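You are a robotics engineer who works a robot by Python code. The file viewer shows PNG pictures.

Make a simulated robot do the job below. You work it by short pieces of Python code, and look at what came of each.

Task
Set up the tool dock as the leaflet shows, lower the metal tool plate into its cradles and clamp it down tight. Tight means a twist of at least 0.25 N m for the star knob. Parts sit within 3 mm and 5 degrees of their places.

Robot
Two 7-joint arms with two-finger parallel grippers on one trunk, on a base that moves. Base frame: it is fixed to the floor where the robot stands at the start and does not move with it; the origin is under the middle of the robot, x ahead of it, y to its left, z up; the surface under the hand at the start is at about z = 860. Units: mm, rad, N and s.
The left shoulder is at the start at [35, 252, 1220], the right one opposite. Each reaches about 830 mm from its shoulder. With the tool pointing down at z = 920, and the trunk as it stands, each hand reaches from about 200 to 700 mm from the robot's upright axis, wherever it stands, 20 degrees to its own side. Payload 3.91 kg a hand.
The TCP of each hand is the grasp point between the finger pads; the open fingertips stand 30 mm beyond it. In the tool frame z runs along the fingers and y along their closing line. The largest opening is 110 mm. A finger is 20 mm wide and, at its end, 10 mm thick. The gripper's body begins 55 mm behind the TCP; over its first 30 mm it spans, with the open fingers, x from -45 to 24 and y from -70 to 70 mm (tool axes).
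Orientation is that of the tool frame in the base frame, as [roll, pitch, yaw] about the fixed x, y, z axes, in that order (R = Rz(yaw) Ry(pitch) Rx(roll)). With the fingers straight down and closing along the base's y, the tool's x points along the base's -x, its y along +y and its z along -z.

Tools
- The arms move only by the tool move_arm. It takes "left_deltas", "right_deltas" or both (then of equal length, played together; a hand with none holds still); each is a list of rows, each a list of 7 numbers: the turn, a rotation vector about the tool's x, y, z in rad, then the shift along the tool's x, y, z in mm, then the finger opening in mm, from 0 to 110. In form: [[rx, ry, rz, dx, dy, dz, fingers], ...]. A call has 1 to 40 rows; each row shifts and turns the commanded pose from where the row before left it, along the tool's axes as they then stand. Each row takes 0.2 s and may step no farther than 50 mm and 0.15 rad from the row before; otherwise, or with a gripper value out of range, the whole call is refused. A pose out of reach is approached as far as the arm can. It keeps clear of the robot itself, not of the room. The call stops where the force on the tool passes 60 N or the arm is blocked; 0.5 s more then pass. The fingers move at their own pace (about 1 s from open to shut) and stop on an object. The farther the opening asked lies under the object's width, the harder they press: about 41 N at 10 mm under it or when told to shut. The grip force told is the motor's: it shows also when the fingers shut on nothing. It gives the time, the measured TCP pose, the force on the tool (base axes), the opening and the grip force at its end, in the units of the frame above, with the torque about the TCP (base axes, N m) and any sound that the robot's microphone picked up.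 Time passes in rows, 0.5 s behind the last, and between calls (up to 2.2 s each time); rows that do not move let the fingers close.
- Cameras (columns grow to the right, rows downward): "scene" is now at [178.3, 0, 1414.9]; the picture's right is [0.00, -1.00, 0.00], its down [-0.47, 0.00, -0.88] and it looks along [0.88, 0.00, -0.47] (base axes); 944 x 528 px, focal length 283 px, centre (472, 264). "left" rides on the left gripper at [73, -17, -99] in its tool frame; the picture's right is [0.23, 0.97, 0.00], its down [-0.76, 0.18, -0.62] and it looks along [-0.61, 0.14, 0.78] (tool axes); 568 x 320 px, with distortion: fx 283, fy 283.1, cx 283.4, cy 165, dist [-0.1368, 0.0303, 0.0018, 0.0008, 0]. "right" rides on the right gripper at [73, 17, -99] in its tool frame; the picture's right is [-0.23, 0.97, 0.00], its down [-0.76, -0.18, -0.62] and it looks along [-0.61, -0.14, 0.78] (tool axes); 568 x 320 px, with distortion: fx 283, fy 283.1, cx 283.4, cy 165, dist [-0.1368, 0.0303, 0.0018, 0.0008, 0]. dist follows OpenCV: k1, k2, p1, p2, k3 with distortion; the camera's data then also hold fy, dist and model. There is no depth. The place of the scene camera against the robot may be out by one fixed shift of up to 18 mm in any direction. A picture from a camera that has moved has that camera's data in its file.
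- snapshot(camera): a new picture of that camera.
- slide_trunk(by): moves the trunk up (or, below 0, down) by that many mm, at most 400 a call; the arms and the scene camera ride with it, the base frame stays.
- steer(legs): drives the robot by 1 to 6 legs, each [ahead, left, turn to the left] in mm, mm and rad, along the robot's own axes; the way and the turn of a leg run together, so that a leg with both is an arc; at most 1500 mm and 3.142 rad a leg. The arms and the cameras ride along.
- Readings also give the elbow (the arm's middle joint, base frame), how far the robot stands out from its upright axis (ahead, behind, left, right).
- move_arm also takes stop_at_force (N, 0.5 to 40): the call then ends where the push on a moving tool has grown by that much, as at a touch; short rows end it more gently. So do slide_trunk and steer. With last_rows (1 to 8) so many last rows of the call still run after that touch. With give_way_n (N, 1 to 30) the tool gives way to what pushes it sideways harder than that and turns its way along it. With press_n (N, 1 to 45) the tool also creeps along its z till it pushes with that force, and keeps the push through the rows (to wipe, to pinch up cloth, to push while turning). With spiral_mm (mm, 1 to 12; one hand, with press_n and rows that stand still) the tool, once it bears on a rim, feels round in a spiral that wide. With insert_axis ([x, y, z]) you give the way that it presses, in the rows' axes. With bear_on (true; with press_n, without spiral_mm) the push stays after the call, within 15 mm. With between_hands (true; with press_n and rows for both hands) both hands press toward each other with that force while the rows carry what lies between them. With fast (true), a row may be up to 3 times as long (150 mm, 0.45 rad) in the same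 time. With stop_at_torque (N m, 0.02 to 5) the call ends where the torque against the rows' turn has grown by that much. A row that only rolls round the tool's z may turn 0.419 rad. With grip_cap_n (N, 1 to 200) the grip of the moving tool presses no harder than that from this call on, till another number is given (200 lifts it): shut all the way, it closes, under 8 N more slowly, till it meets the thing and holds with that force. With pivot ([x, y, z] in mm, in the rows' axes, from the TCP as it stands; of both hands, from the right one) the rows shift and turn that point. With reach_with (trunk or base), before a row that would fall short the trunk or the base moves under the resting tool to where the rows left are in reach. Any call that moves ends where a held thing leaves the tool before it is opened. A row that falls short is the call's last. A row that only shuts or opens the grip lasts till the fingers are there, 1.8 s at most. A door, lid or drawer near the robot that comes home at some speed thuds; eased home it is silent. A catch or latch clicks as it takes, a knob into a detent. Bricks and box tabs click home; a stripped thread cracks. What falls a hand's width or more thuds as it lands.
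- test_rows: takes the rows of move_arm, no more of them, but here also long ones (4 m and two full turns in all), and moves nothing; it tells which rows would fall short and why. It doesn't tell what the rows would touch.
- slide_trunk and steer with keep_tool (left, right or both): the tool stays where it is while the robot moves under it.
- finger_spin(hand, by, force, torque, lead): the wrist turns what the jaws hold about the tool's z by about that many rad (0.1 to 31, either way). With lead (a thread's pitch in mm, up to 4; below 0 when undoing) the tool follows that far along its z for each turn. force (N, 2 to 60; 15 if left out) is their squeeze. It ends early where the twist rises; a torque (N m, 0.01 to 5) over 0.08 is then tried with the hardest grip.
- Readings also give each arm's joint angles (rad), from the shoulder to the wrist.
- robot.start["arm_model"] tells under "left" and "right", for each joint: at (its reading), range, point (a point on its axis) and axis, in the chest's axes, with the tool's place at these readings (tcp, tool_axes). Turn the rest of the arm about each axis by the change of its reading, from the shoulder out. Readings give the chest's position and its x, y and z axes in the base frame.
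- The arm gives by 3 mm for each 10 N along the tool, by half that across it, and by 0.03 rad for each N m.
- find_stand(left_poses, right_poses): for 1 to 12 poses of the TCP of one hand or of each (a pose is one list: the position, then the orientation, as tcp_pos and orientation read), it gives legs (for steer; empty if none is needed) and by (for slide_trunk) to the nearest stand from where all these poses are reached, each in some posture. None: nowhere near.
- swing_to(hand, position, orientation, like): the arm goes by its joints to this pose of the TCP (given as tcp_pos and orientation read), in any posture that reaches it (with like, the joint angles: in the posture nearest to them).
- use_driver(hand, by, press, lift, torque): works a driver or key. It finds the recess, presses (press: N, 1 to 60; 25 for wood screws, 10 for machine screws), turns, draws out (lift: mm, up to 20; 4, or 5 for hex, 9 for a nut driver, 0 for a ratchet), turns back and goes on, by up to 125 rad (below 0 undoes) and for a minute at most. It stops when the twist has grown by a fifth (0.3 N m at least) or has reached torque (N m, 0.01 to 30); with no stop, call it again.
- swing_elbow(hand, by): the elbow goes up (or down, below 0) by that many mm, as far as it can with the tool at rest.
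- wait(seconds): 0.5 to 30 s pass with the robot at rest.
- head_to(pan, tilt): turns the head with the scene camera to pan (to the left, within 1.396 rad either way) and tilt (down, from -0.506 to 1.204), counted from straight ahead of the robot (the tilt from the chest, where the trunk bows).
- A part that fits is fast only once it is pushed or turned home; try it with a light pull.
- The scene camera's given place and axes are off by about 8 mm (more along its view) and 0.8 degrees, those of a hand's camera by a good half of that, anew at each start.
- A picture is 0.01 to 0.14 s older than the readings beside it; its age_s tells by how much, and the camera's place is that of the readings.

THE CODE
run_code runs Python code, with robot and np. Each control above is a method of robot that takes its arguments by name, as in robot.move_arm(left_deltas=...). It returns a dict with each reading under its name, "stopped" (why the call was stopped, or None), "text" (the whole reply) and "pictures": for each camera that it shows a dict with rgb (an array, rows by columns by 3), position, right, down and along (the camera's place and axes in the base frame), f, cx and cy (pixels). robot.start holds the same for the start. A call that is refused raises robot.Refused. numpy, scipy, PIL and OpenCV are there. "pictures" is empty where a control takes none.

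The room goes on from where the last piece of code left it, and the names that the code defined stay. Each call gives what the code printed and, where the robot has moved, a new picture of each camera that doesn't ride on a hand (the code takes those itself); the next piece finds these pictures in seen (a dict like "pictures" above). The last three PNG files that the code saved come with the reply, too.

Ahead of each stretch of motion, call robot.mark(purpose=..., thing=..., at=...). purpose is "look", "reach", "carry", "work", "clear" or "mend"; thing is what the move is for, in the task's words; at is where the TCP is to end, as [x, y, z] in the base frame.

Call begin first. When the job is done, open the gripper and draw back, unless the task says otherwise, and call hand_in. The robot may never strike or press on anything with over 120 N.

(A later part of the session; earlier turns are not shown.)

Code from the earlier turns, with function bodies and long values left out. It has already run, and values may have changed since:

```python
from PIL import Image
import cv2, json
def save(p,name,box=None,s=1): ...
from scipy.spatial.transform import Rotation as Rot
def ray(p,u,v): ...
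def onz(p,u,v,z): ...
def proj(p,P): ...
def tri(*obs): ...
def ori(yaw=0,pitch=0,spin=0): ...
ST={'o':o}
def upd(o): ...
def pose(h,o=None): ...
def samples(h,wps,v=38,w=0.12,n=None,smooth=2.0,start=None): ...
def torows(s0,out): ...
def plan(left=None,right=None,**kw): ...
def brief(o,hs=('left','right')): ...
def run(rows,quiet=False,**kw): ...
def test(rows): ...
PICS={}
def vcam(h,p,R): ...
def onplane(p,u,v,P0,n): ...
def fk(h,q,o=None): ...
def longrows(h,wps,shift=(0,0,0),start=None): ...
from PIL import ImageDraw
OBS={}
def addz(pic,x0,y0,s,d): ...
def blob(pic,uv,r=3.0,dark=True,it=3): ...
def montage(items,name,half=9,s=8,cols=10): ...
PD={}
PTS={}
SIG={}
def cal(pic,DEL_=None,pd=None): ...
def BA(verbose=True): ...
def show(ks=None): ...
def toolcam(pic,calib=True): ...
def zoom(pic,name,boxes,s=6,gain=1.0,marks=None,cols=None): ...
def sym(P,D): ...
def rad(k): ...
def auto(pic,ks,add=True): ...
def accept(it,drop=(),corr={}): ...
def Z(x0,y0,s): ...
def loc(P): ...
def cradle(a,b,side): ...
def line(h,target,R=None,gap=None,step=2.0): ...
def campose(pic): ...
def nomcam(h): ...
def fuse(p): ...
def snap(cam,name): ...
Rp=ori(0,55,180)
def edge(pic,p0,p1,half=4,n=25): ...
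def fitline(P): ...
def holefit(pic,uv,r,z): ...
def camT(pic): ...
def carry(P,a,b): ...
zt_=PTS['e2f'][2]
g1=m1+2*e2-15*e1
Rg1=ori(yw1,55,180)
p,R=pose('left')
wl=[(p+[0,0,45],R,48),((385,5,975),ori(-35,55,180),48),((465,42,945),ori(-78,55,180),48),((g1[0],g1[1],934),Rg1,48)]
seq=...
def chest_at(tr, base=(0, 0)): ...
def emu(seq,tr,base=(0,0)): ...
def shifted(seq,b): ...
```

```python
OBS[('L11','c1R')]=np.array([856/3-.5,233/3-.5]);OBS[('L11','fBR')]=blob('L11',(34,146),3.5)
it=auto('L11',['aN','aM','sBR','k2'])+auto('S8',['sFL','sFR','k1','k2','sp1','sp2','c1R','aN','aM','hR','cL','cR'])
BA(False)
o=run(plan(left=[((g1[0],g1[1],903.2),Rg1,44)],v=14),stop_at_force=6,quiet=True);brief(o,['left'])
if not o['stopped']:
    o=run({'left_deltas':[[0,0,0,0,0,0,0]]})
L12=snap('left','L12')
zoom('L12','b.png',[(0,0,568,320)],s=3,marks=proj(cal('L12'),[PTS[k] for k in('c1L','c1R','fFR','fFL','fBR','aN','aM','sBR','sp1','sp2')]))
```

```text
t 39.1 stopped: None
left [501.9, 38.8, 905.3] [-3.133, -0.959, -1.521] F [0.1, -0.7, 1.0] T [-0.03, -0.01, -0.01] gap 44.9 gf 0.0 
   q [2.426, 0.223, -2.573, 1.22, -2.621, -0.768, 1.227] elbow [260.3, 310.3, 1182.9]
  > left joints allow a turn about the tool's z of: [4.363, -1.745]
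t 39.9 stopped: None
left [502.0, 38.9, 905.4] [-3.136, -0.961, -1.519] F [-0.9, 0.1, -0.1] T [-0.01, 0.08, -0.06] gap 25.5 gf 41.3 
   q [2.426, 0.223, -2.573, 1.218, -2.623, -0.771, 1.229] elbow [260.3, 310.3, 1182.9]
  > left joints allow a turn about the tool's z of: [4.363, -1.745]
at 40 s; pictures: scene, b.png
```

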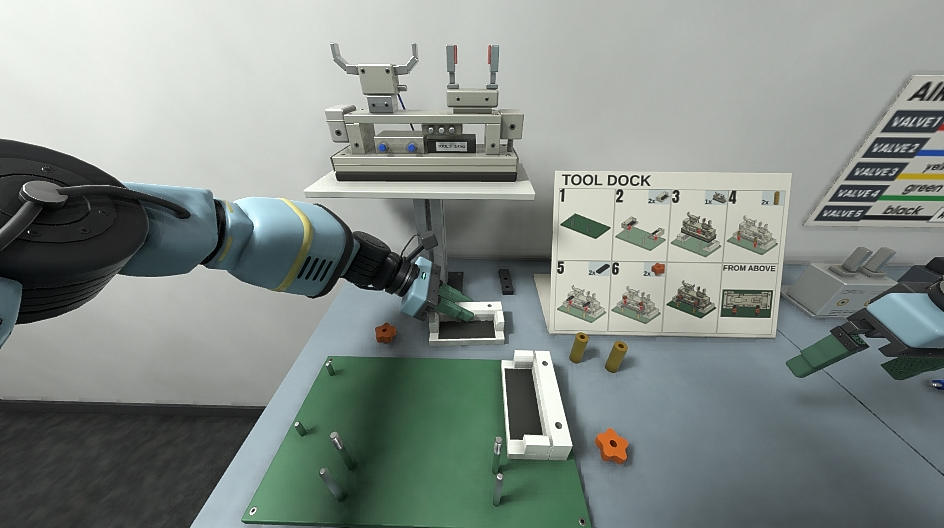

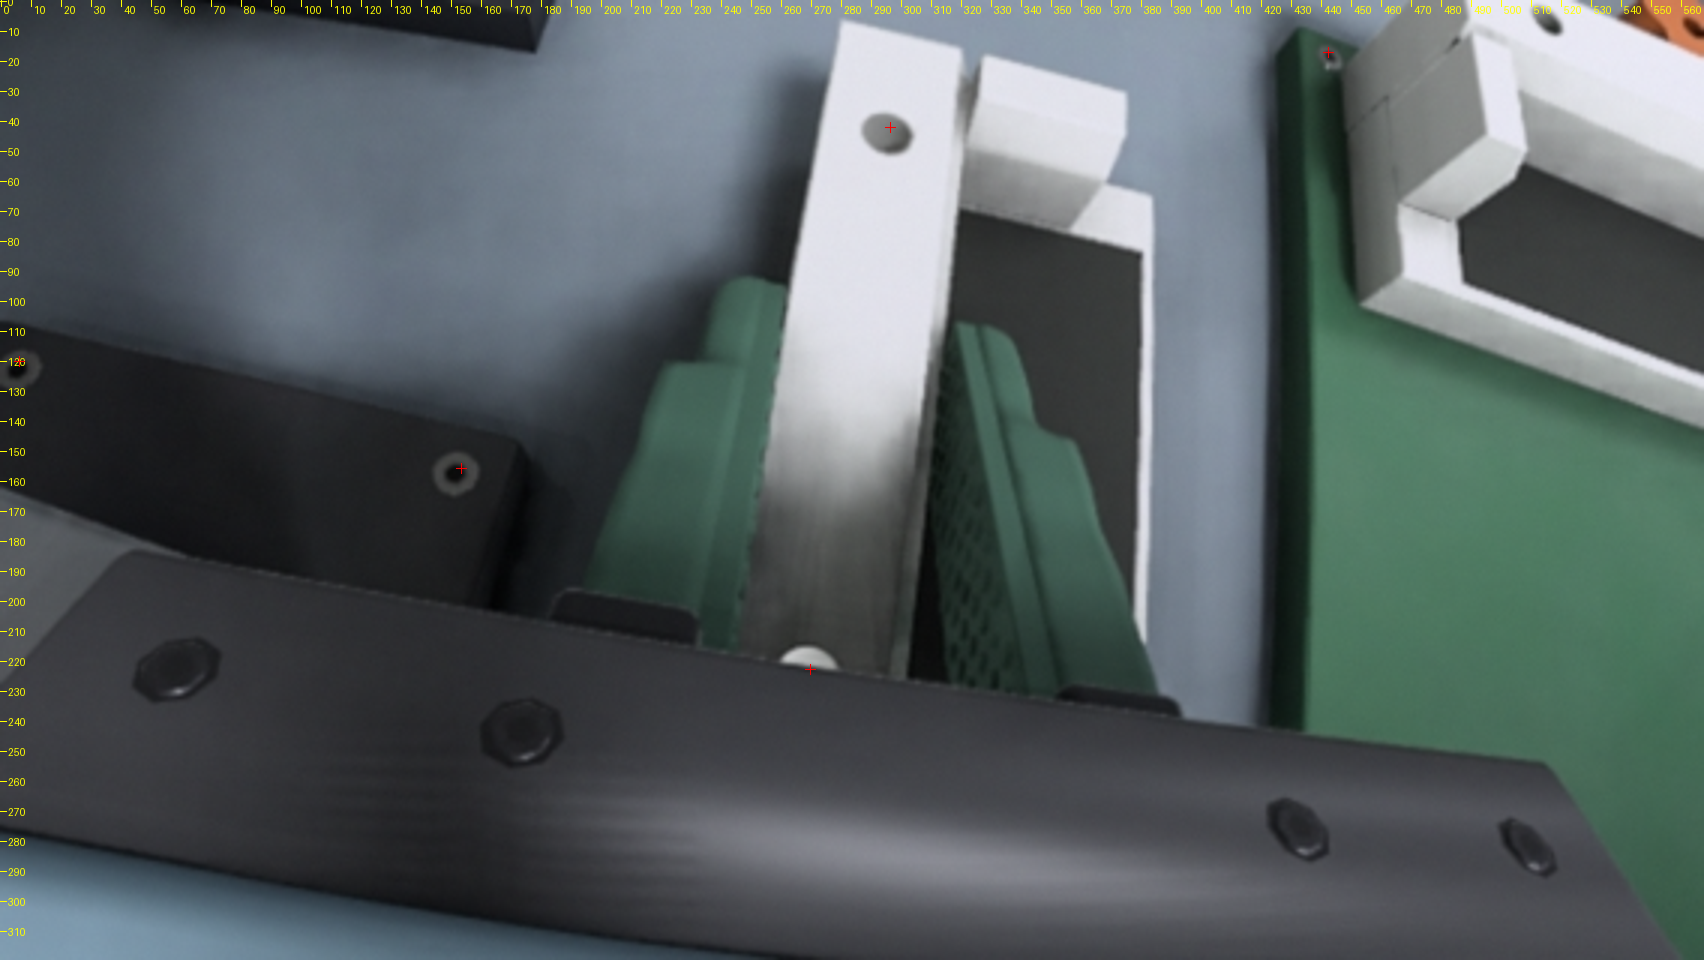

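```python
OBS[('L12','fFR')]=blob('L12',(151.5,157),3.5);OBS[('L12','sBR')]=blob('L12',(443.3,19),2.2);OBS[('L12','fBR')]=blob('L12',(5.8,122.3),3)
robot.mark(purpose='carry',thing='cradle',at=[311,230,917])
rows=plan(left=[((498,39,926),Rg1),((448,55,968),ori(-72,55,180))],v=28);t=test(rows)
o=run(rows)
o=upd(robot.steer(legs=[[-35,78,0]]));brief(o);print(o['robot x, y, heading'])
wl=[((318,203,958),Rp)]
print(robot.test_rows(left_deltas=longrows('left',wl+[((311,230,945),Rp),((311,230,912),Rp)]))['text'])
rows=plan(left=wl,v=30);t=test(rows)
```

```text
6 rows: every row is in reach
t 41.5 stopped: None
left [446.9, 53.7, 967.9] [-3.139, -0.955, -1.262] F [-0.5, 0.2, -3.4] T [0.07, -0.05, -0.01] gap 25.5 gf 40.7 
   q [2.707, 0.414, -2.539, 1.74, -2.525, -0.344, 1.276] elbow [214.3, 370.5, 1255.6]
  > left joints allow a turn about the tool's z of: [4.538, -1.745]
t 43.2 stopped: None
left [411.5, 132.4, 967.4] [-3.139, -0.955, -1.262] F [0.5, 0.1, -3.4] T [0.09, -0.06, 0.02] gap 25.5 gf 41.2 
   q [2.707, 0.414, -2.539, 1.738, -2.525, -0.344, 1.274] elbow [176.8, 447.9, 1258.7]
right [291.7, -385.5, 988.2] [-3.14, 0.208, -3.141] F [-0.6, -0.3, -0.3] T [0.02, -0.02, -0.03] gap 109.6 gf 0.2 
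   q [2.107, 1.454, -1.344, 1.941, -1.581, 1.611, -2.656] elbow [-19.3, -502.2, 1105.5]
[-164.1, 76.8, 0.002]
every row is in reach
13 rows: every row is in reach
at 43 s; pictures: scene
```

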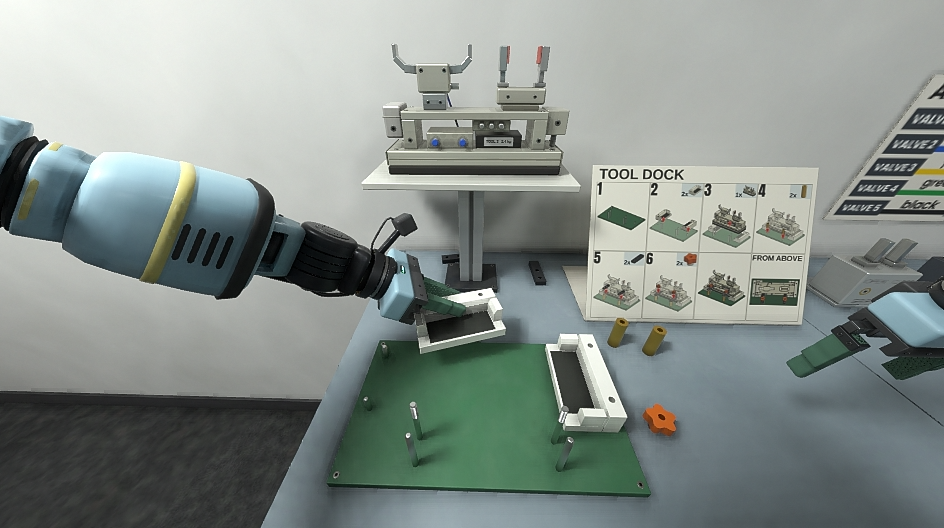

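```python
S9=snap('scene','S9')
o=run(rows);L13=snap('left','L13')
zoom('L13','b.png',[(0,0,568,320)],s=3,marks=proj(cal('L13'),[PTS[k] for k in('pLf','pLn','sBL','k1','fFL')]))
it=auto('S9',['sFL','sFR','k2','sp1','sp2','aN','aM','bN','hR','hL','cL','cR'])+auto('S9',['pLf','pLn','stL','poL','stR','poR'],add=False);montage(it,'a.png')
```

```text
t 46.4 stopped: None
left [316.5, 203.1, 957.5] [3.136, -0.955, 0.006] F [-0.5, -0.2, -4.1] T [0.09, 0.05, 0.01] gap 25.5 gf 41.2 
   q [2.354, 0.602, -1.95, 2.412, -2.525, 1.548, 1.943] elbow [190.1, 494.1, 1164.0]
  > left joints allow a turn about the tool's z of: [5.585, -1.745]
at 46 s; pictures: scene, b.png, a.png
```

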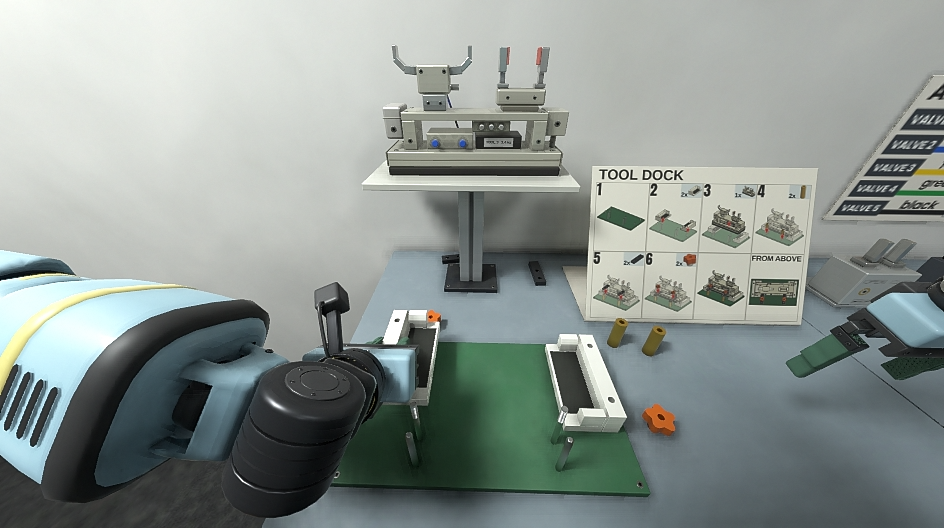

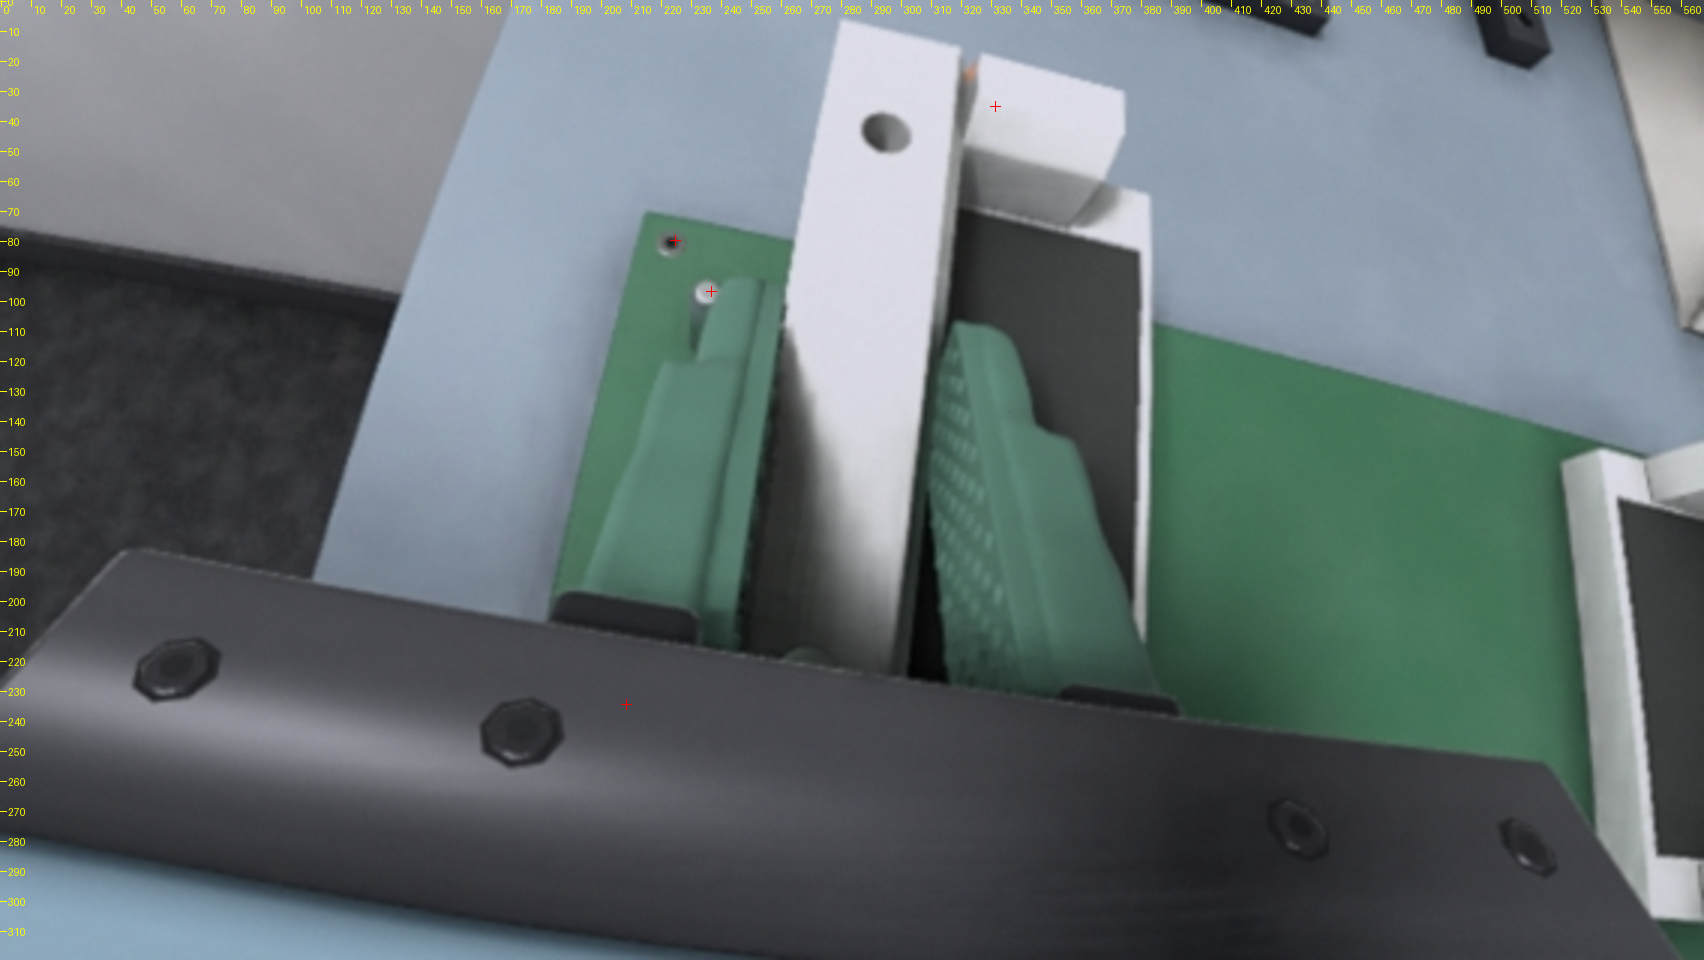

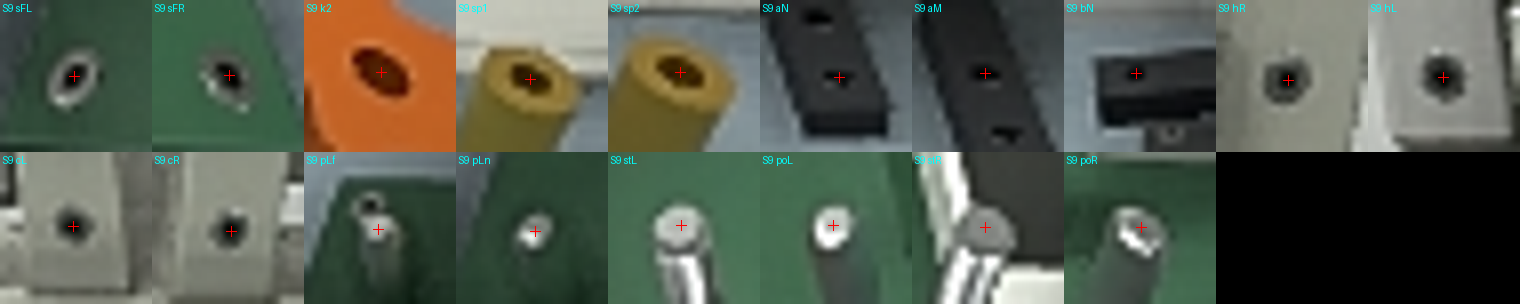

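```python
accept(it,corr={('S9','stL'):(-1,1),('S9','poL'):(0,2),('S9','poR'):(-2,2),('S9','pLf'):(0,-2),('S9','stR'):(0,1)})
OBS[('L13','sBL')]=blob('L13',(223.3,80.5),2.8);OBS[('L13','pLf')]=blob('L13',(235.3,96.8),4.5,dark=False);SIG[('L13','pLf')]=0.4
BA();print(PD['L12'],PD['L13']);show(['pLf','pLn','sBL','stL','poL','stR','poR'])
H7,r7=holefit('L12',(295.3,43.8),7.6,zt_);print('hole',H7,r7)
E=np.vstack([edge('L13',(278.8,12),(263.5,90))]);W7=np.array([onz(cal('L12'),*p,zt_) for p in E]);print(fitline(carry(W7,'L12','L13')))
E=edge('L13',(379.5,90),(378,190),half=2);W7=np.array([onz(cal('L12'),*p,zt_-23.5) for p in E]);print(fitline(carry(W7,'L12','L13')))
H8=carry(H7,'L12','L13')[0];Hh=holefit('L13',(295,43.8),7.6,H8[2]);print('held hole',H8,Hh)
pa,Ra=camT('L12');pb,Rb=camT('L13');print('up',(Rb@Ra.T@[0,0,1]).tolist())
pin=onz(cal('L13'),*OBS[('L13','pLf')],PTS['pLf'][2]);print('pin',PTS['pLf'],pin,pin-Hh[0])
```

```text
cost 76.8 nobs 264
scene [ 0.2   0.52 -6.87] [0.35 0.81 0.2 ] sd [4.2  3.55 4.5 ] [0.08 0.09 0.07]
left [0.61 1.79 8.56] [ 0.02 -0.63  0.22] sd [0.34 0.46 0.72] [0.07 0.05 0.07]
right [ 5.27  0.61 11.45] [-0.28 -0.11 -0.35] sd [0.58 0.76 0.91] [0.11 0.1  0.09]
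shift [-2.29 -0.27  1.67]
bad [('L1', 'fFL', [-0.4, 1.4])]
[ 0.02 -0.68  0.   -0.   -0.    0.  ] [ 0.33 -0.47  0.16 -0.   -0.   -0.  ]
pLf [371.3 232.1 897. ] [0.5 0.4 0.9]
pLn [281.4 232.2 897. ] [0.6 0.6 0.9]
sBL [397.2 245.7 872.9] [0.4 0.3 0.7]
stL [244.4 152.8 954.1] [0.6 0.5 1.4]
poL [214.1 153.1 946.1] [0.6 0.5 1.5]
stR [244.  -22.5 954.1] [0.7 0.6 1.4]
poR [214.5 -22.6 946.1] [0.6 0.6 1.5]
hole [507.58 -22.14 900.7 ] 4.205603441728741
(array([370.44, 215.73]), np.float64(-0.6274757282546893), np.float64(0.06990653801707128))
(array([346.32, 145.91]), np.float64(0.041522037586780754), np.float64(0.08908382140953791))
held hole [377.28 204.15 953.24] (array([377.34, 204.31, 953.24]), np.float64(4.108148260628157))
up [0.0034090182277178435, 0.007570857268641925, 0.9999655297633726]
pin [371.34 232.14 897.02] [371.31 232.3  897.02] [ -6.04  27.99 -56.22]
at 46 s; pictures: none, as the robot has not moved
```

```python
p,R=pose('left');print('tool y',R[:,1].tolist())
up=Rb@Ra.T@[0,0,1];dR=Rot.from_rotvec(np.cross(up,[0,0,1])+[0,0,np.radians(0.1)]).as_matrix()
H=Hh[0];tgt=np.array([pin[0],pin[1]-0.1,H[2]-11.5]);pn=tgt+dR@(p-H);print(pn,(dR@R)[:,1].tolist())
o=run(plan(left=[(p+(pn-p)*[.9,.9,.4],dR@R),(pn,dR@R)],v=14))
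L14=snap('left','L14')
p,R=pose('left')
o=run(line('left',p+[0,0,-36],step=2.0),stop_at_force=6)
L15=snap('left','L15');zoom('L15','b.png',[(0,0,568,320)],s=3,marks=proj(cal('L15'),[PTS[k] for k in('pLf','pLn','sBL','k1')]))
```

```text
tool y [0.0014346161714658945, -0.9999937533418527, 0.0032303488534077824]
[310.45 230.85 945.78] [0.003181816653752643, -0.9999855521766365, -0.004332606694550627]
t 47.9 stopped: None
left [311.2, 231.8, 946.4] [-3.128, -0.963, -0.008] F [0.5, -0.2, -3.4] T [0.03, 0.04, 0.02] gap 25.5 gf 41.1 
   q [2.335, 0.691, -2.018, 2.459, -2.616, 1.522, 1.929] elbow [173.6, 518.3, 1155.9]
  > left joints allow a turn about the tool's z of: [5.411, -1.745]
t 49.3 stopped: stopped in row 5 (left hand): the force on the tool changed by as much as was asked; the commanded pose now lies on the row's line, as far along as the tool got
left [310.9, 231.1, 941.2] [-3.131, -0.958, -0.01] F [-3.0, -0.5, -4.3] T [0.06, 0.2, 0.01] gap 25.5 gf 41.4 
   q [2.32, 0.688, -2.021, 2.456, -2.628, 1.522, 1.93] elbow [177.3, 522.3, 1153.5]
  > left joints allow a turn about the tool's z of: [5.411, -1.571]
  > stopped in row 5 (left hand): the force on the tool changed by as much as was asked; the commanded pose now lies on the row's line, as far along as the tool got
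at 49 s; pictures: scene, b.png
```

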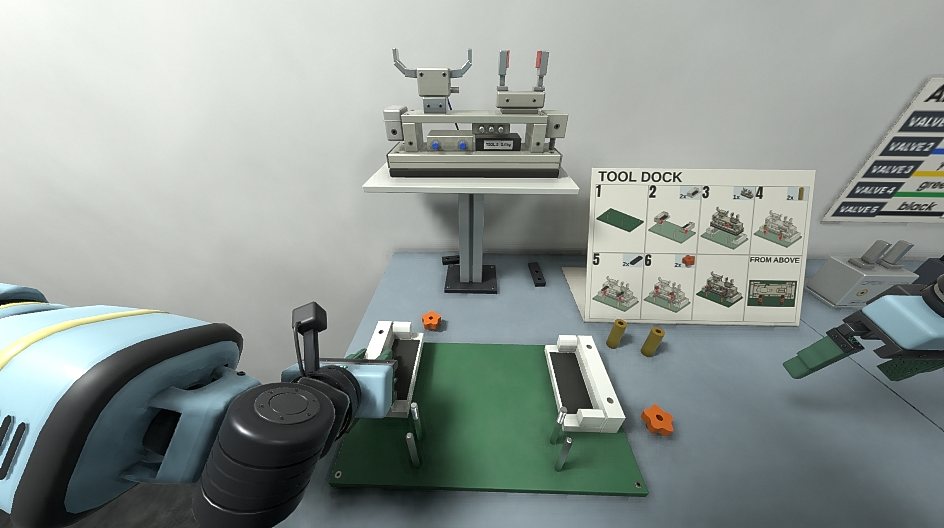

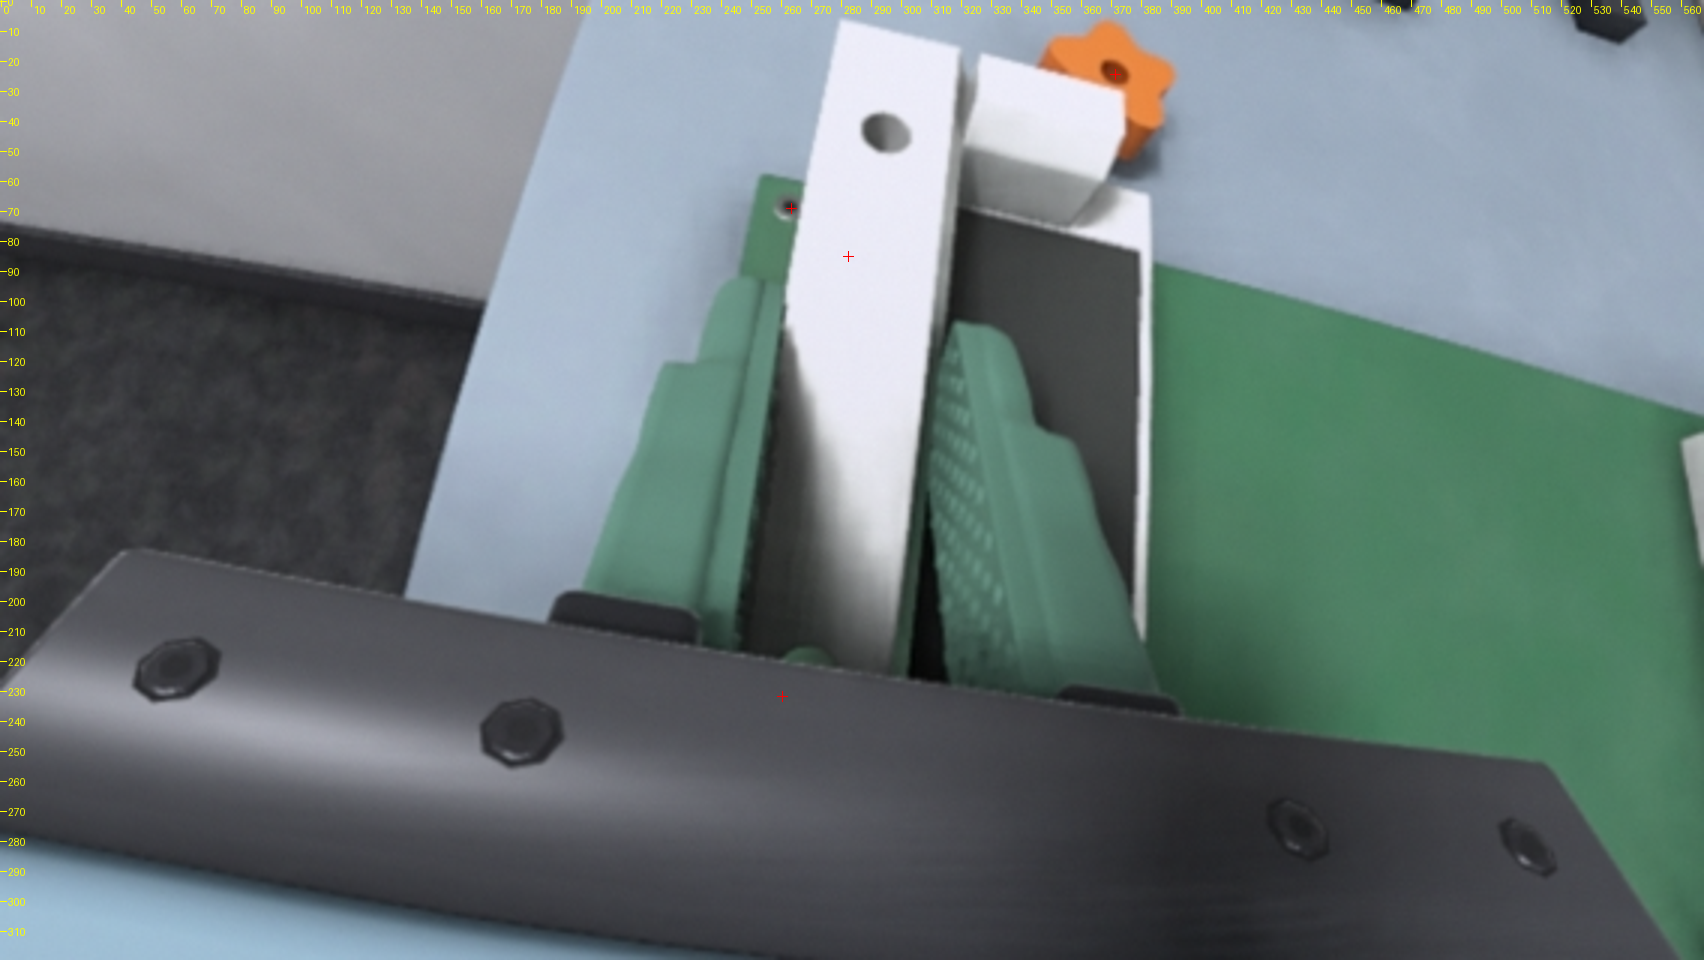

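```python
OBS[('L15','sBL')]=blob('L15',(263.2,68.6),2.6);OBS[('L15','k1')]=blob('L15',(371.2,23.6),6)
BA(False)
Hb=carry([Hh[0],Hh[0]-40*up,Hh[0]-40*up-[90,0,0]],'L13','L15');print(Hb,PTS['pLf'],PTS['pLn'],PD['L15'])
p,R=pose('left')
rows=torows((p,R),[(p+[-0.7,0,0],R,0)]+[(p+[-0.7,0,-2*k],R,0) for k in range(1,16)])
o=run({'left_deltas':rows},stop_at_force=9)
```

```text
[[371.27 231.94 935.73]
 [371.19 232.08 895.73]
 [281.19 232.32 895.61]] [371.36 232.21 897.05] [281.48 232.32 897.06] [-0.18 -0.24 -0.17 -0.    0.   -0.  ]
t 53.1 stopped: stopped in row 16 (left hand): the force on the tool changed by as much as was asked; the commanded pose now lies on the row's line, as far along as the tool got
left [310.7, 230.6, 918.0] [3.139, -0.963, -0.001] F [-3.3, 0.1, -0.4] T [0.07, 0.1, 0.06] gap 25.5 gf 41.2 
   q [2.25, 0.682, -2.047, 2.438, -2.717, 1.525, 1.953] elbow [181.4, 519.8, 1132.7]
  > left joints allow a turn about the tool's z of: [5.411, -1.396]
  > stopped in row 16 (left hand): the force on the tool changed by as much as was asked; the commanded pose now lies on the row's line, as far along as the tool got
at 53 s; pictures: scene
```

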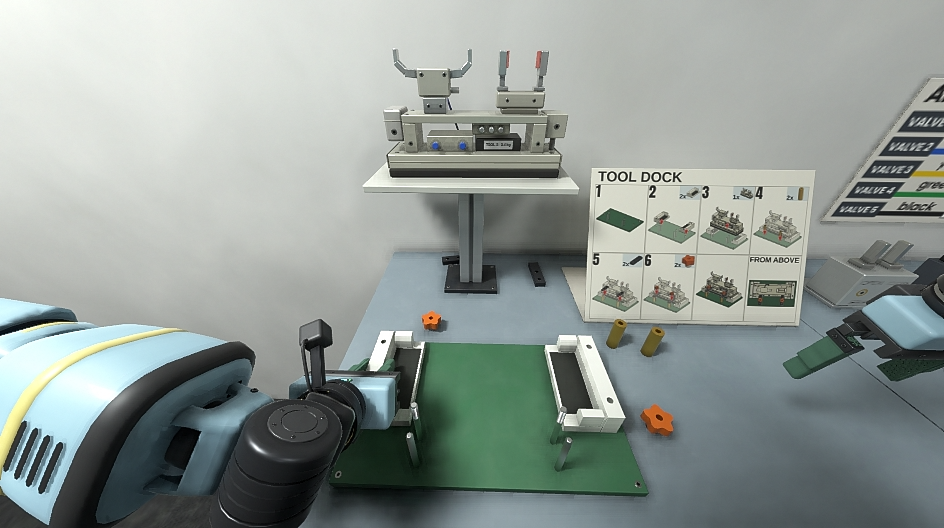

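```python
S10=snap('scene','S10');L16=snap('left','L16')
show(['hL','hR','cL','cR','tbL','tbR','bl1','bl2','sFL','sFR','sBL','sBR'])
zoom('S10','a.png',[(355,40,585,200)],s=7)
q=PICS['R1'];K=np.array([[q['f'],0,q['cx']],[0,q['fy'],q['cy']],[0,0,1.]])
src=np.array([[140+X/5-.5,40+Y/5-.5] for X,Y in[(859,592),(237,707),(209,369),(800,238)]])
su=cv2.undistortPoints(src.reshape(-1,1,2),K,np.array(q['dist']),P=K)[:,0]
ex=8.5;xb,xf,yl,yr=397.2+ex,200.3-ex,245.7+ex,-115.5-ex
s=4;dst=np.array([[0,0],[yl-yr,0],[yl-yr,xb-xf],[0,xb-xf]])*s+40
Hm=cv2.getPerspectiveTransform(su.astype(np.float32),dst.astype(np.float32))
und=cv2.undistort(q['rgb'],K,np.array(q['dist']))
im=Image.fromarray(cv2.warpPerspective(und,Hm,(int((yl-yr)*s+80),int((xb-xf)*s+80)),flags=cv2.INTER_CUBIC));D=ImageDraw.Draw(im)
for y in range(-120,260,20): X=40+(yl-y)*s;D.line([X,0,X,20],fill='red');D.text((X+2,20),str(y),fill='red')
for x in range(200,410,20): Y=40+(xb-x)*s;D.line([0,Y,20,Y],fill='red');D.text((2,Y+2),str(x),fill='red')
im.save('b.png')
```

```text
hL [ 584.8  225.7 1191.5] [1.1 0.6 0.9]
hR [ 594.8  -49.  1200.7] [1.7 0.6 0.9]
cL [ 579.8  198.7 1174.2] [1.  0.5 0.8]
cR [ 586.4  -19.4 1174.1] [1.4 0.5 0.8]
tbL [ 579.3  224.7 1159.7] [1.2 0.7 1. ]
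tbR [ 587.8  -44.9 1159.7] [1.6 0.6 1. ]
bl1 [ 569.1  154.8 1174.5] [2.3 0.9 1.8]
bl2 [ 569.6  109.1 1175. ] [2.3 0.7 1.8]
sFL [200.5 245.9 872.8] [0.4 0.5 0.8]
sFR [ 200.  -115.5  872.9] [0.5 0.5 0.8]
sBL [397.2 245.8 872.9] [0.4 0.3 0.7]
sBR [ 397.1 -115.8  872.9] [0.4 0.4 0.7]
at 53 s; pictures: a.png, b.png
```

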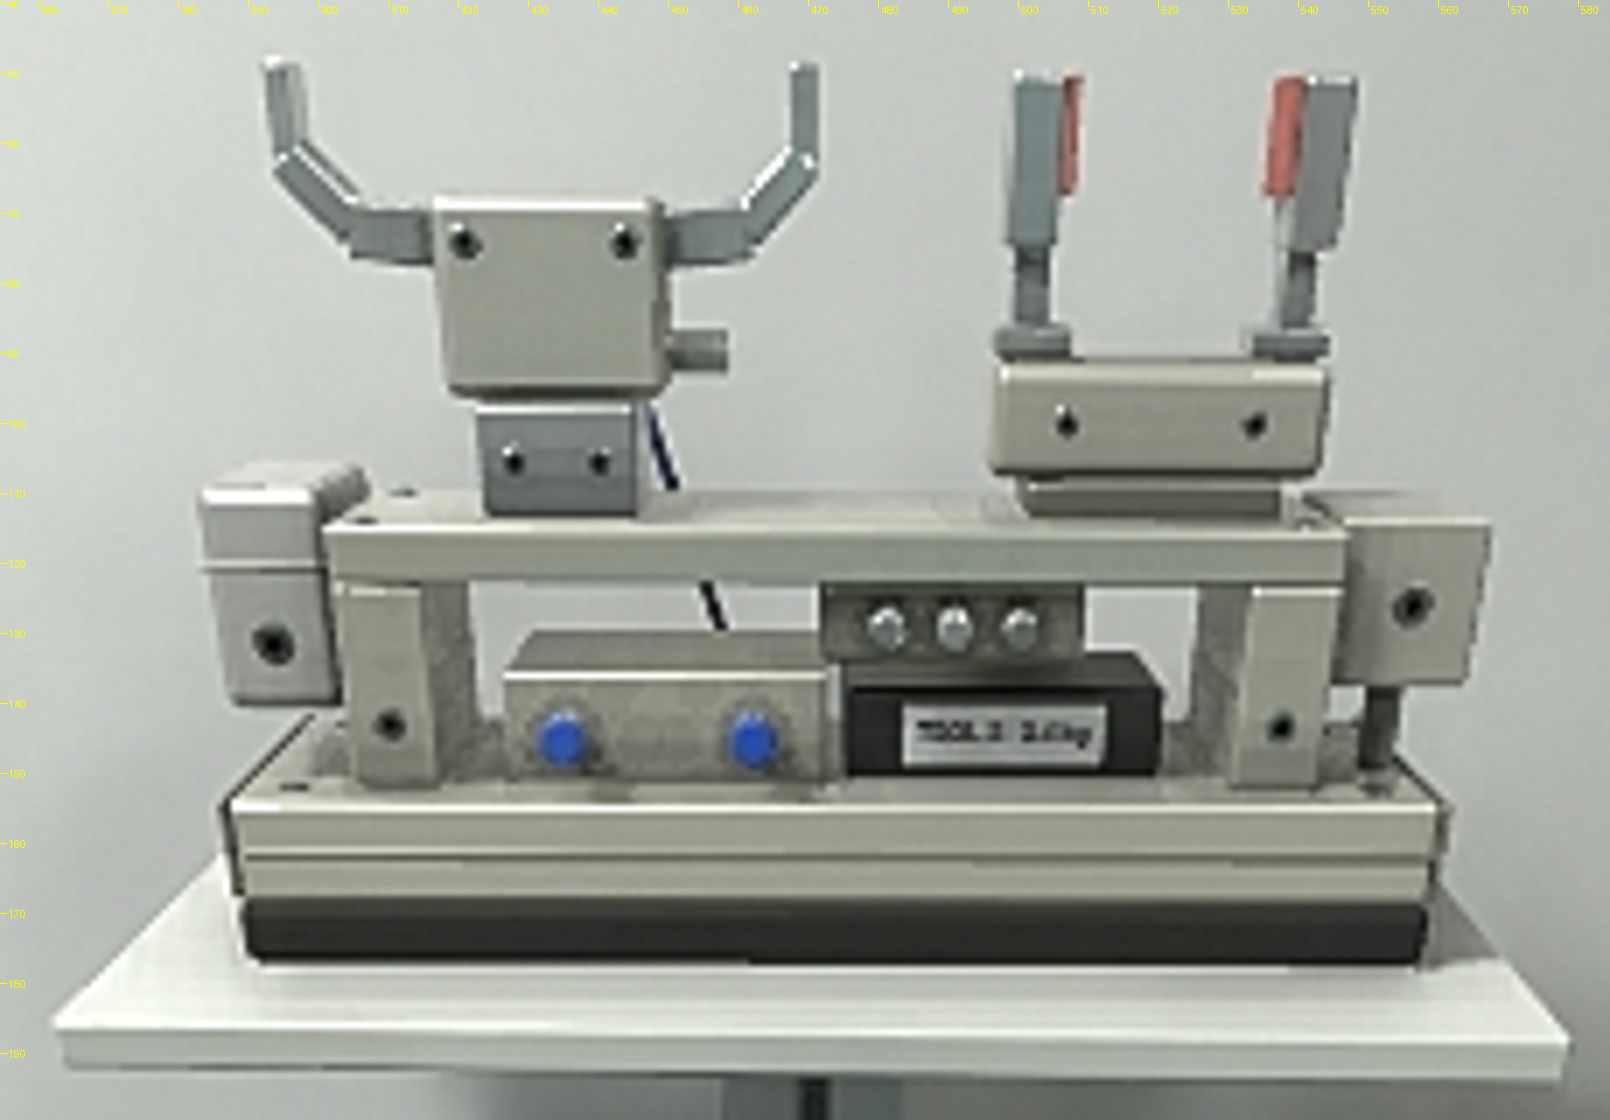

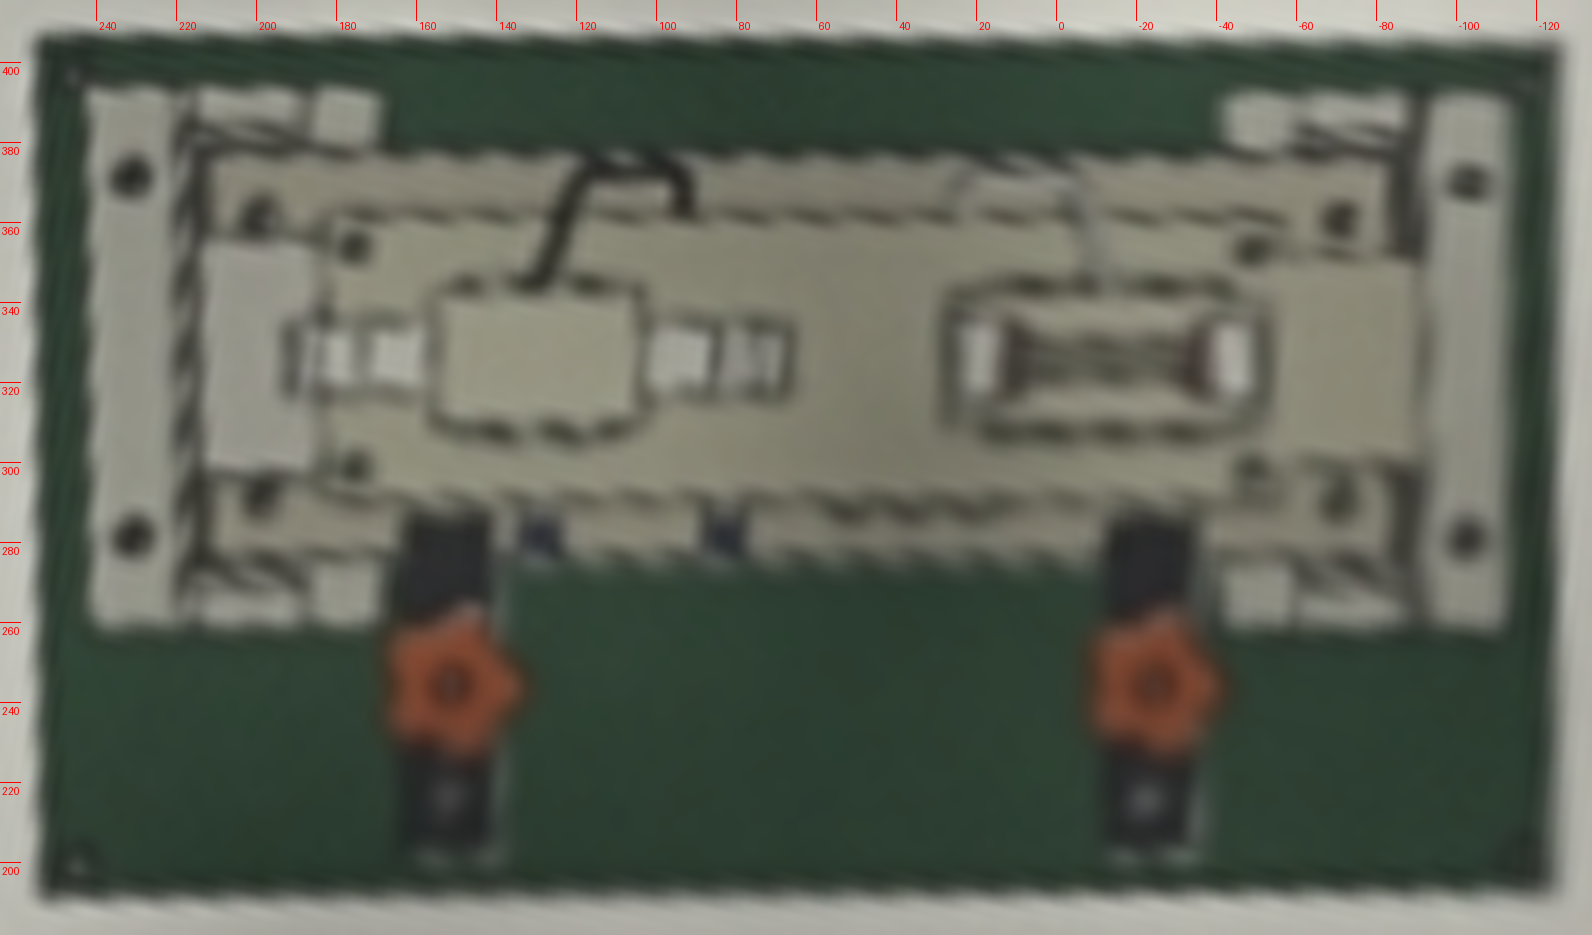

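```python
z7=Z(355,40,7);c10=cal('S10')
yawT=np.arctan2(PTS['tbR'][0]-PTS['tbL'][0],PTS['tbL'][1]-PTS['tbR'][1]);RT=Rot.from_euler('z',yawT).as_matrix()
cT=(PTS['tbL']+PTS['tbR'])/2+RT@[35.3,0,0];cT[2]=0;print(cT,np.degrees(yawT))
def tl(X,Y,xl): return (RT.T@(onplane(c10,*z7(X,Y),cT+RT@[xl,0,0],RT[:,0])-cT)).round(1)
for n,a in dict(Ltop=(197,490,-29),LtopIn=(318,490,-29),Lbot=(228,706,-29),Rtop=(1494,520,-25),Rbot=(1466,686,-25),RtopIn=(1348,520,-25),baseTL=(230,802,-50),baseTR=(1436,803,-50),baseBL=(250,965,-50),baseBR=(1424,967,-50),deckL=(325,533,-35),deckR=(1345,532,-35),deckB=(800,583,-35),jawL=(262,60,-10),jawLe=(274,165,-10),angTop=(432,197,-19),angTopR=(660,197,-19),angBot=(445,398,-19),parJaw=(1358,78,-10),parJawL=(1012,75,-10),parBody=(1331,365,-19),shelf=(700,1030,-103)).items(): print(n,tl(*a))
print('wall',[onz(cal('L4'),X/3-.5,Y/3-.5,860).round(1) for X,Y in[(583,69),(1000,158),(1400,280)]])
TILT=45
def grips(c,yaw,dz=0,out=0):
    Rz=Rot.from_euler('z',yaw,degrees=True).as_matrix();RL=ori(yaw-90,TILT,180);RR=ori(yaw+90,TILT,180)
    return (np.array([c[0],c[1],0])+Rz@[0,152.5,1213+dz]-out*RL[:,2],RL),(np.array([c[0],c[1],0])+Rz@[0,-154.5,1211+dz]-out*RR[:,2],RR)
yT=np.degrees(yawT);cD=np.array([326.3,65.0])
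stages=[grips(cT,yT,0,60),grips(cT,yT),grips(cT,yT,20),grips((440,75),0,15),grips(cD,0,-140),grips(cD,0,-233),grips(cD,0,-233,60)]
preL=[((320,240,990),ori(0,55,180)),((400,300,1150),ori(-50,50,180))];preR=[((380,-250,1150),ori(0,25,0)@Rot.from_euler('z',45,degrees=True).as_matrix())]
for tr in(-110,-60,0):
  for bx in(-50,-20,10):
    b=(bx+164,0)
    print(tr,bx,robot.test_rows(left_deltas=longrows('left',[preL[0]]+emu([((450,320,1250),ori(-70,45,180))]+[s[0] for s in stages],tr,b)))['text'][:120],'|',robot.test_rows(right_deltas=longrows('right',emu([((450,-170,1250),ori(70,45,180))]+[s[1] for s in stages],tr,b)))['text'][:120])
```

```text
[618.83  90.96   0.  ] 1.7996040249305147
Ltop [ -29.   149.1 1224. ]
LtopIn [ -29.   121.  1224.1]
Lbot [ -29.   149.7 1177. ]
Rtop [ -25.  -156.2 1218.6]
Rbot [ -25.  -156.5 1182. ]
RtopIn [ -25.  -121.5 1218.5]
baseTL [ -50.   147.1 1159.4]
baseTR [ -50.  -146.4 1160.1]
baseBL [ -50.   148.5 1119.7]
baseBR [ -50.  -150.6 1120. ]
deckL [ -35.   119.3 1215.9]
deckR [ -35.  -118.7 1217.1]
deckB [ -35.     8.7 1205.9]
jawL [ -10.   125.8 1304.8]
jawLe [ -10.   126.  1286.1]
angTop [ -19.    90.  1280.4]
angTopR [ -19.    39.6 1280.7]
angBot [ -19.    91.1 1242.1]
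parJaw [ -10.  -113.9 1303. ]
parJawL [ -10.   -37.9 1303.1]
parBody [ -19.  -114.  1249.6]
shelf [-103.    31.9 1121.6]
wall [array([729.6, 312.6, 860. ]), array([734.7, 195.4, 860. ]), array([736.1,  60.7, 860. ])]
-110 -50 left hand would fall short: row 3, 4, 5 (row 3: the arm is stretched; short by 18.0 mm and 0.035 rad; another posture of | right hand would fall short: row 2, 3, 4 (row 2: the arm is stretched; short by 31.0 mm and 0.07 rad; another posture of
-110 -20 every row is in reach | right hand would fall short: row 2 (row 2: the arm is stretched; short by 6.0 mm and 0.017 rad; another posture of the a
-110 10 left hand would fall short: row 8, 9 (row 8: joint 4 at its end (1 is at the shoulder); short by 56.0 mm and 0.0 rad; an | right hand would fall short: row 7 (row 7: joint 4 at its end (1 is at the shoulder); short by 36.0 mm and 0.0 rad; anot
-60 -50 left hand would fall short: row 3, 4 (row 3: the arm is stretched; short by 11.0 mm and 0.017 rad; another posture of th | right hand would fall short: row 2, 3, 4 (row 2: the arm is stretched; short by 24.0 mm and 0.052 rad; another posture o
-60 -20 every row is in reach | every row is in reach
-60 10 every row is in reach | every row is in reach
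0 -50 left hand would fall short: row 3, 4 (row 3: the arm is stretched; short by 9.0 mm and 0.017 rad; another posture of the | right hand would fall short: row 2, 3, 4 (row 2: the arm is stretched; short by 23.0 mm and 0.052 rad; another posture o
0 -20 every row is in reach | every row is in reach
0 10 every row is in reach | every row is in reach
at 53 s; pictures: scene
```

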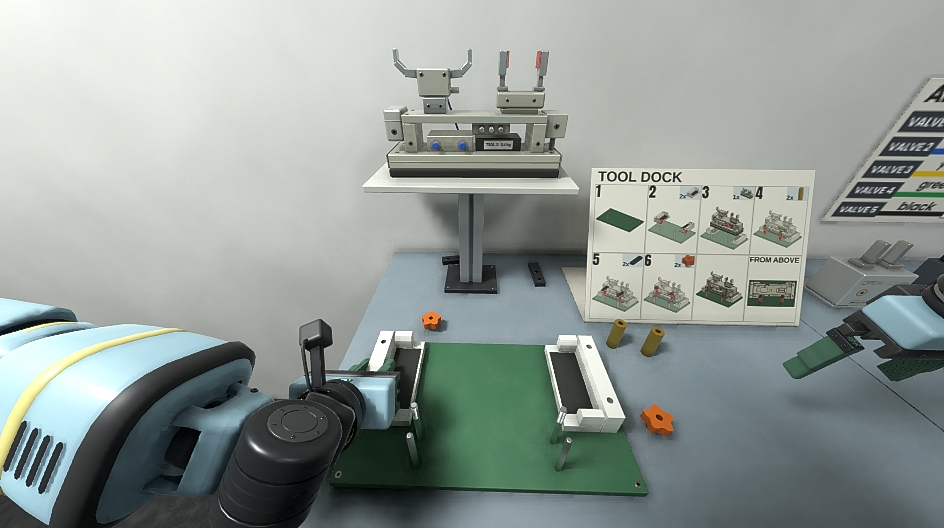

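```python
robot.mark(purpose='clear',thing='cradle',at=[315,233,970])
o=run({'left_deltas':[[0,0,0,0,0,0,48]]},quiet=True)
(gl,RL),(gr,RR)=grips(cT,yT,0,75);off=np.array([170,4,70])
p,R=pose('left')
wl=[(p+[2,0,48],R,48),((365,262,1060),ori(-35,50,180),70),(gl-off,RL,88)]
wr=[((340,-290,1070),ori(25,20,55),100),(gr-off,RR,80)]
rows=plan(left=wl,right=wr,v=36,w=0.125);t=test(rows)
if 'every row' in t['text']:
    robot.mark(purpose='reach',thing='tool plate',at=grips(cT,yT)[0][0].tolist())
    o=run(rows)
    L17=snap('left','L17');R3=snap('right','R3');S11=snap('scene','S11')
    ks=['pLf','pLn','sBL','k1','pRf','pRn','sBR','sp1','sp2','k2','aN','aM','fFL','fFR']
    zoom('L17','b.png',[('L17',0,0,568,320),('R3',0,0,568,320)],s=3,cols=1,marks={k:proj(cal(k),[PTS[j] for j in ks]) for k in('L17','R3')})
```

```text
18 rows: every row is in reach
t 57.9 stopped: None
left [441.8, 291.7, 1197.7] [-3.141, -0.787, -1.538] F [0.7, -0.6, 0.9] T [-0.02, 0.02, 0.0] gap 87.9 gf 0.1 
   q [2.519, 0.661, -1.609, 1.037, -0.691, 1.545, -1.011] elbow [163.5, 513.1, 1216.4]
right [454.7, -120.3, 1194.8] [3.141, -0.787, 1.608] F [-0.6, -0.4, -0.6] T [0.03, -0.01, 0.01] gap 80.4 gf 0.1 
   q [2.337, 0.543, -1.22, 0.892, -0.96, 1.717, -1.0] elbow [195.1, -323.6, 1183.9]
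  > left joints allow a turn about the tool's z of: [2.094, -4.363]
  > right joints allow a turn about the tool's z of: [4.189, -2.094]
at 58 s; pictures: scene, b.png
```

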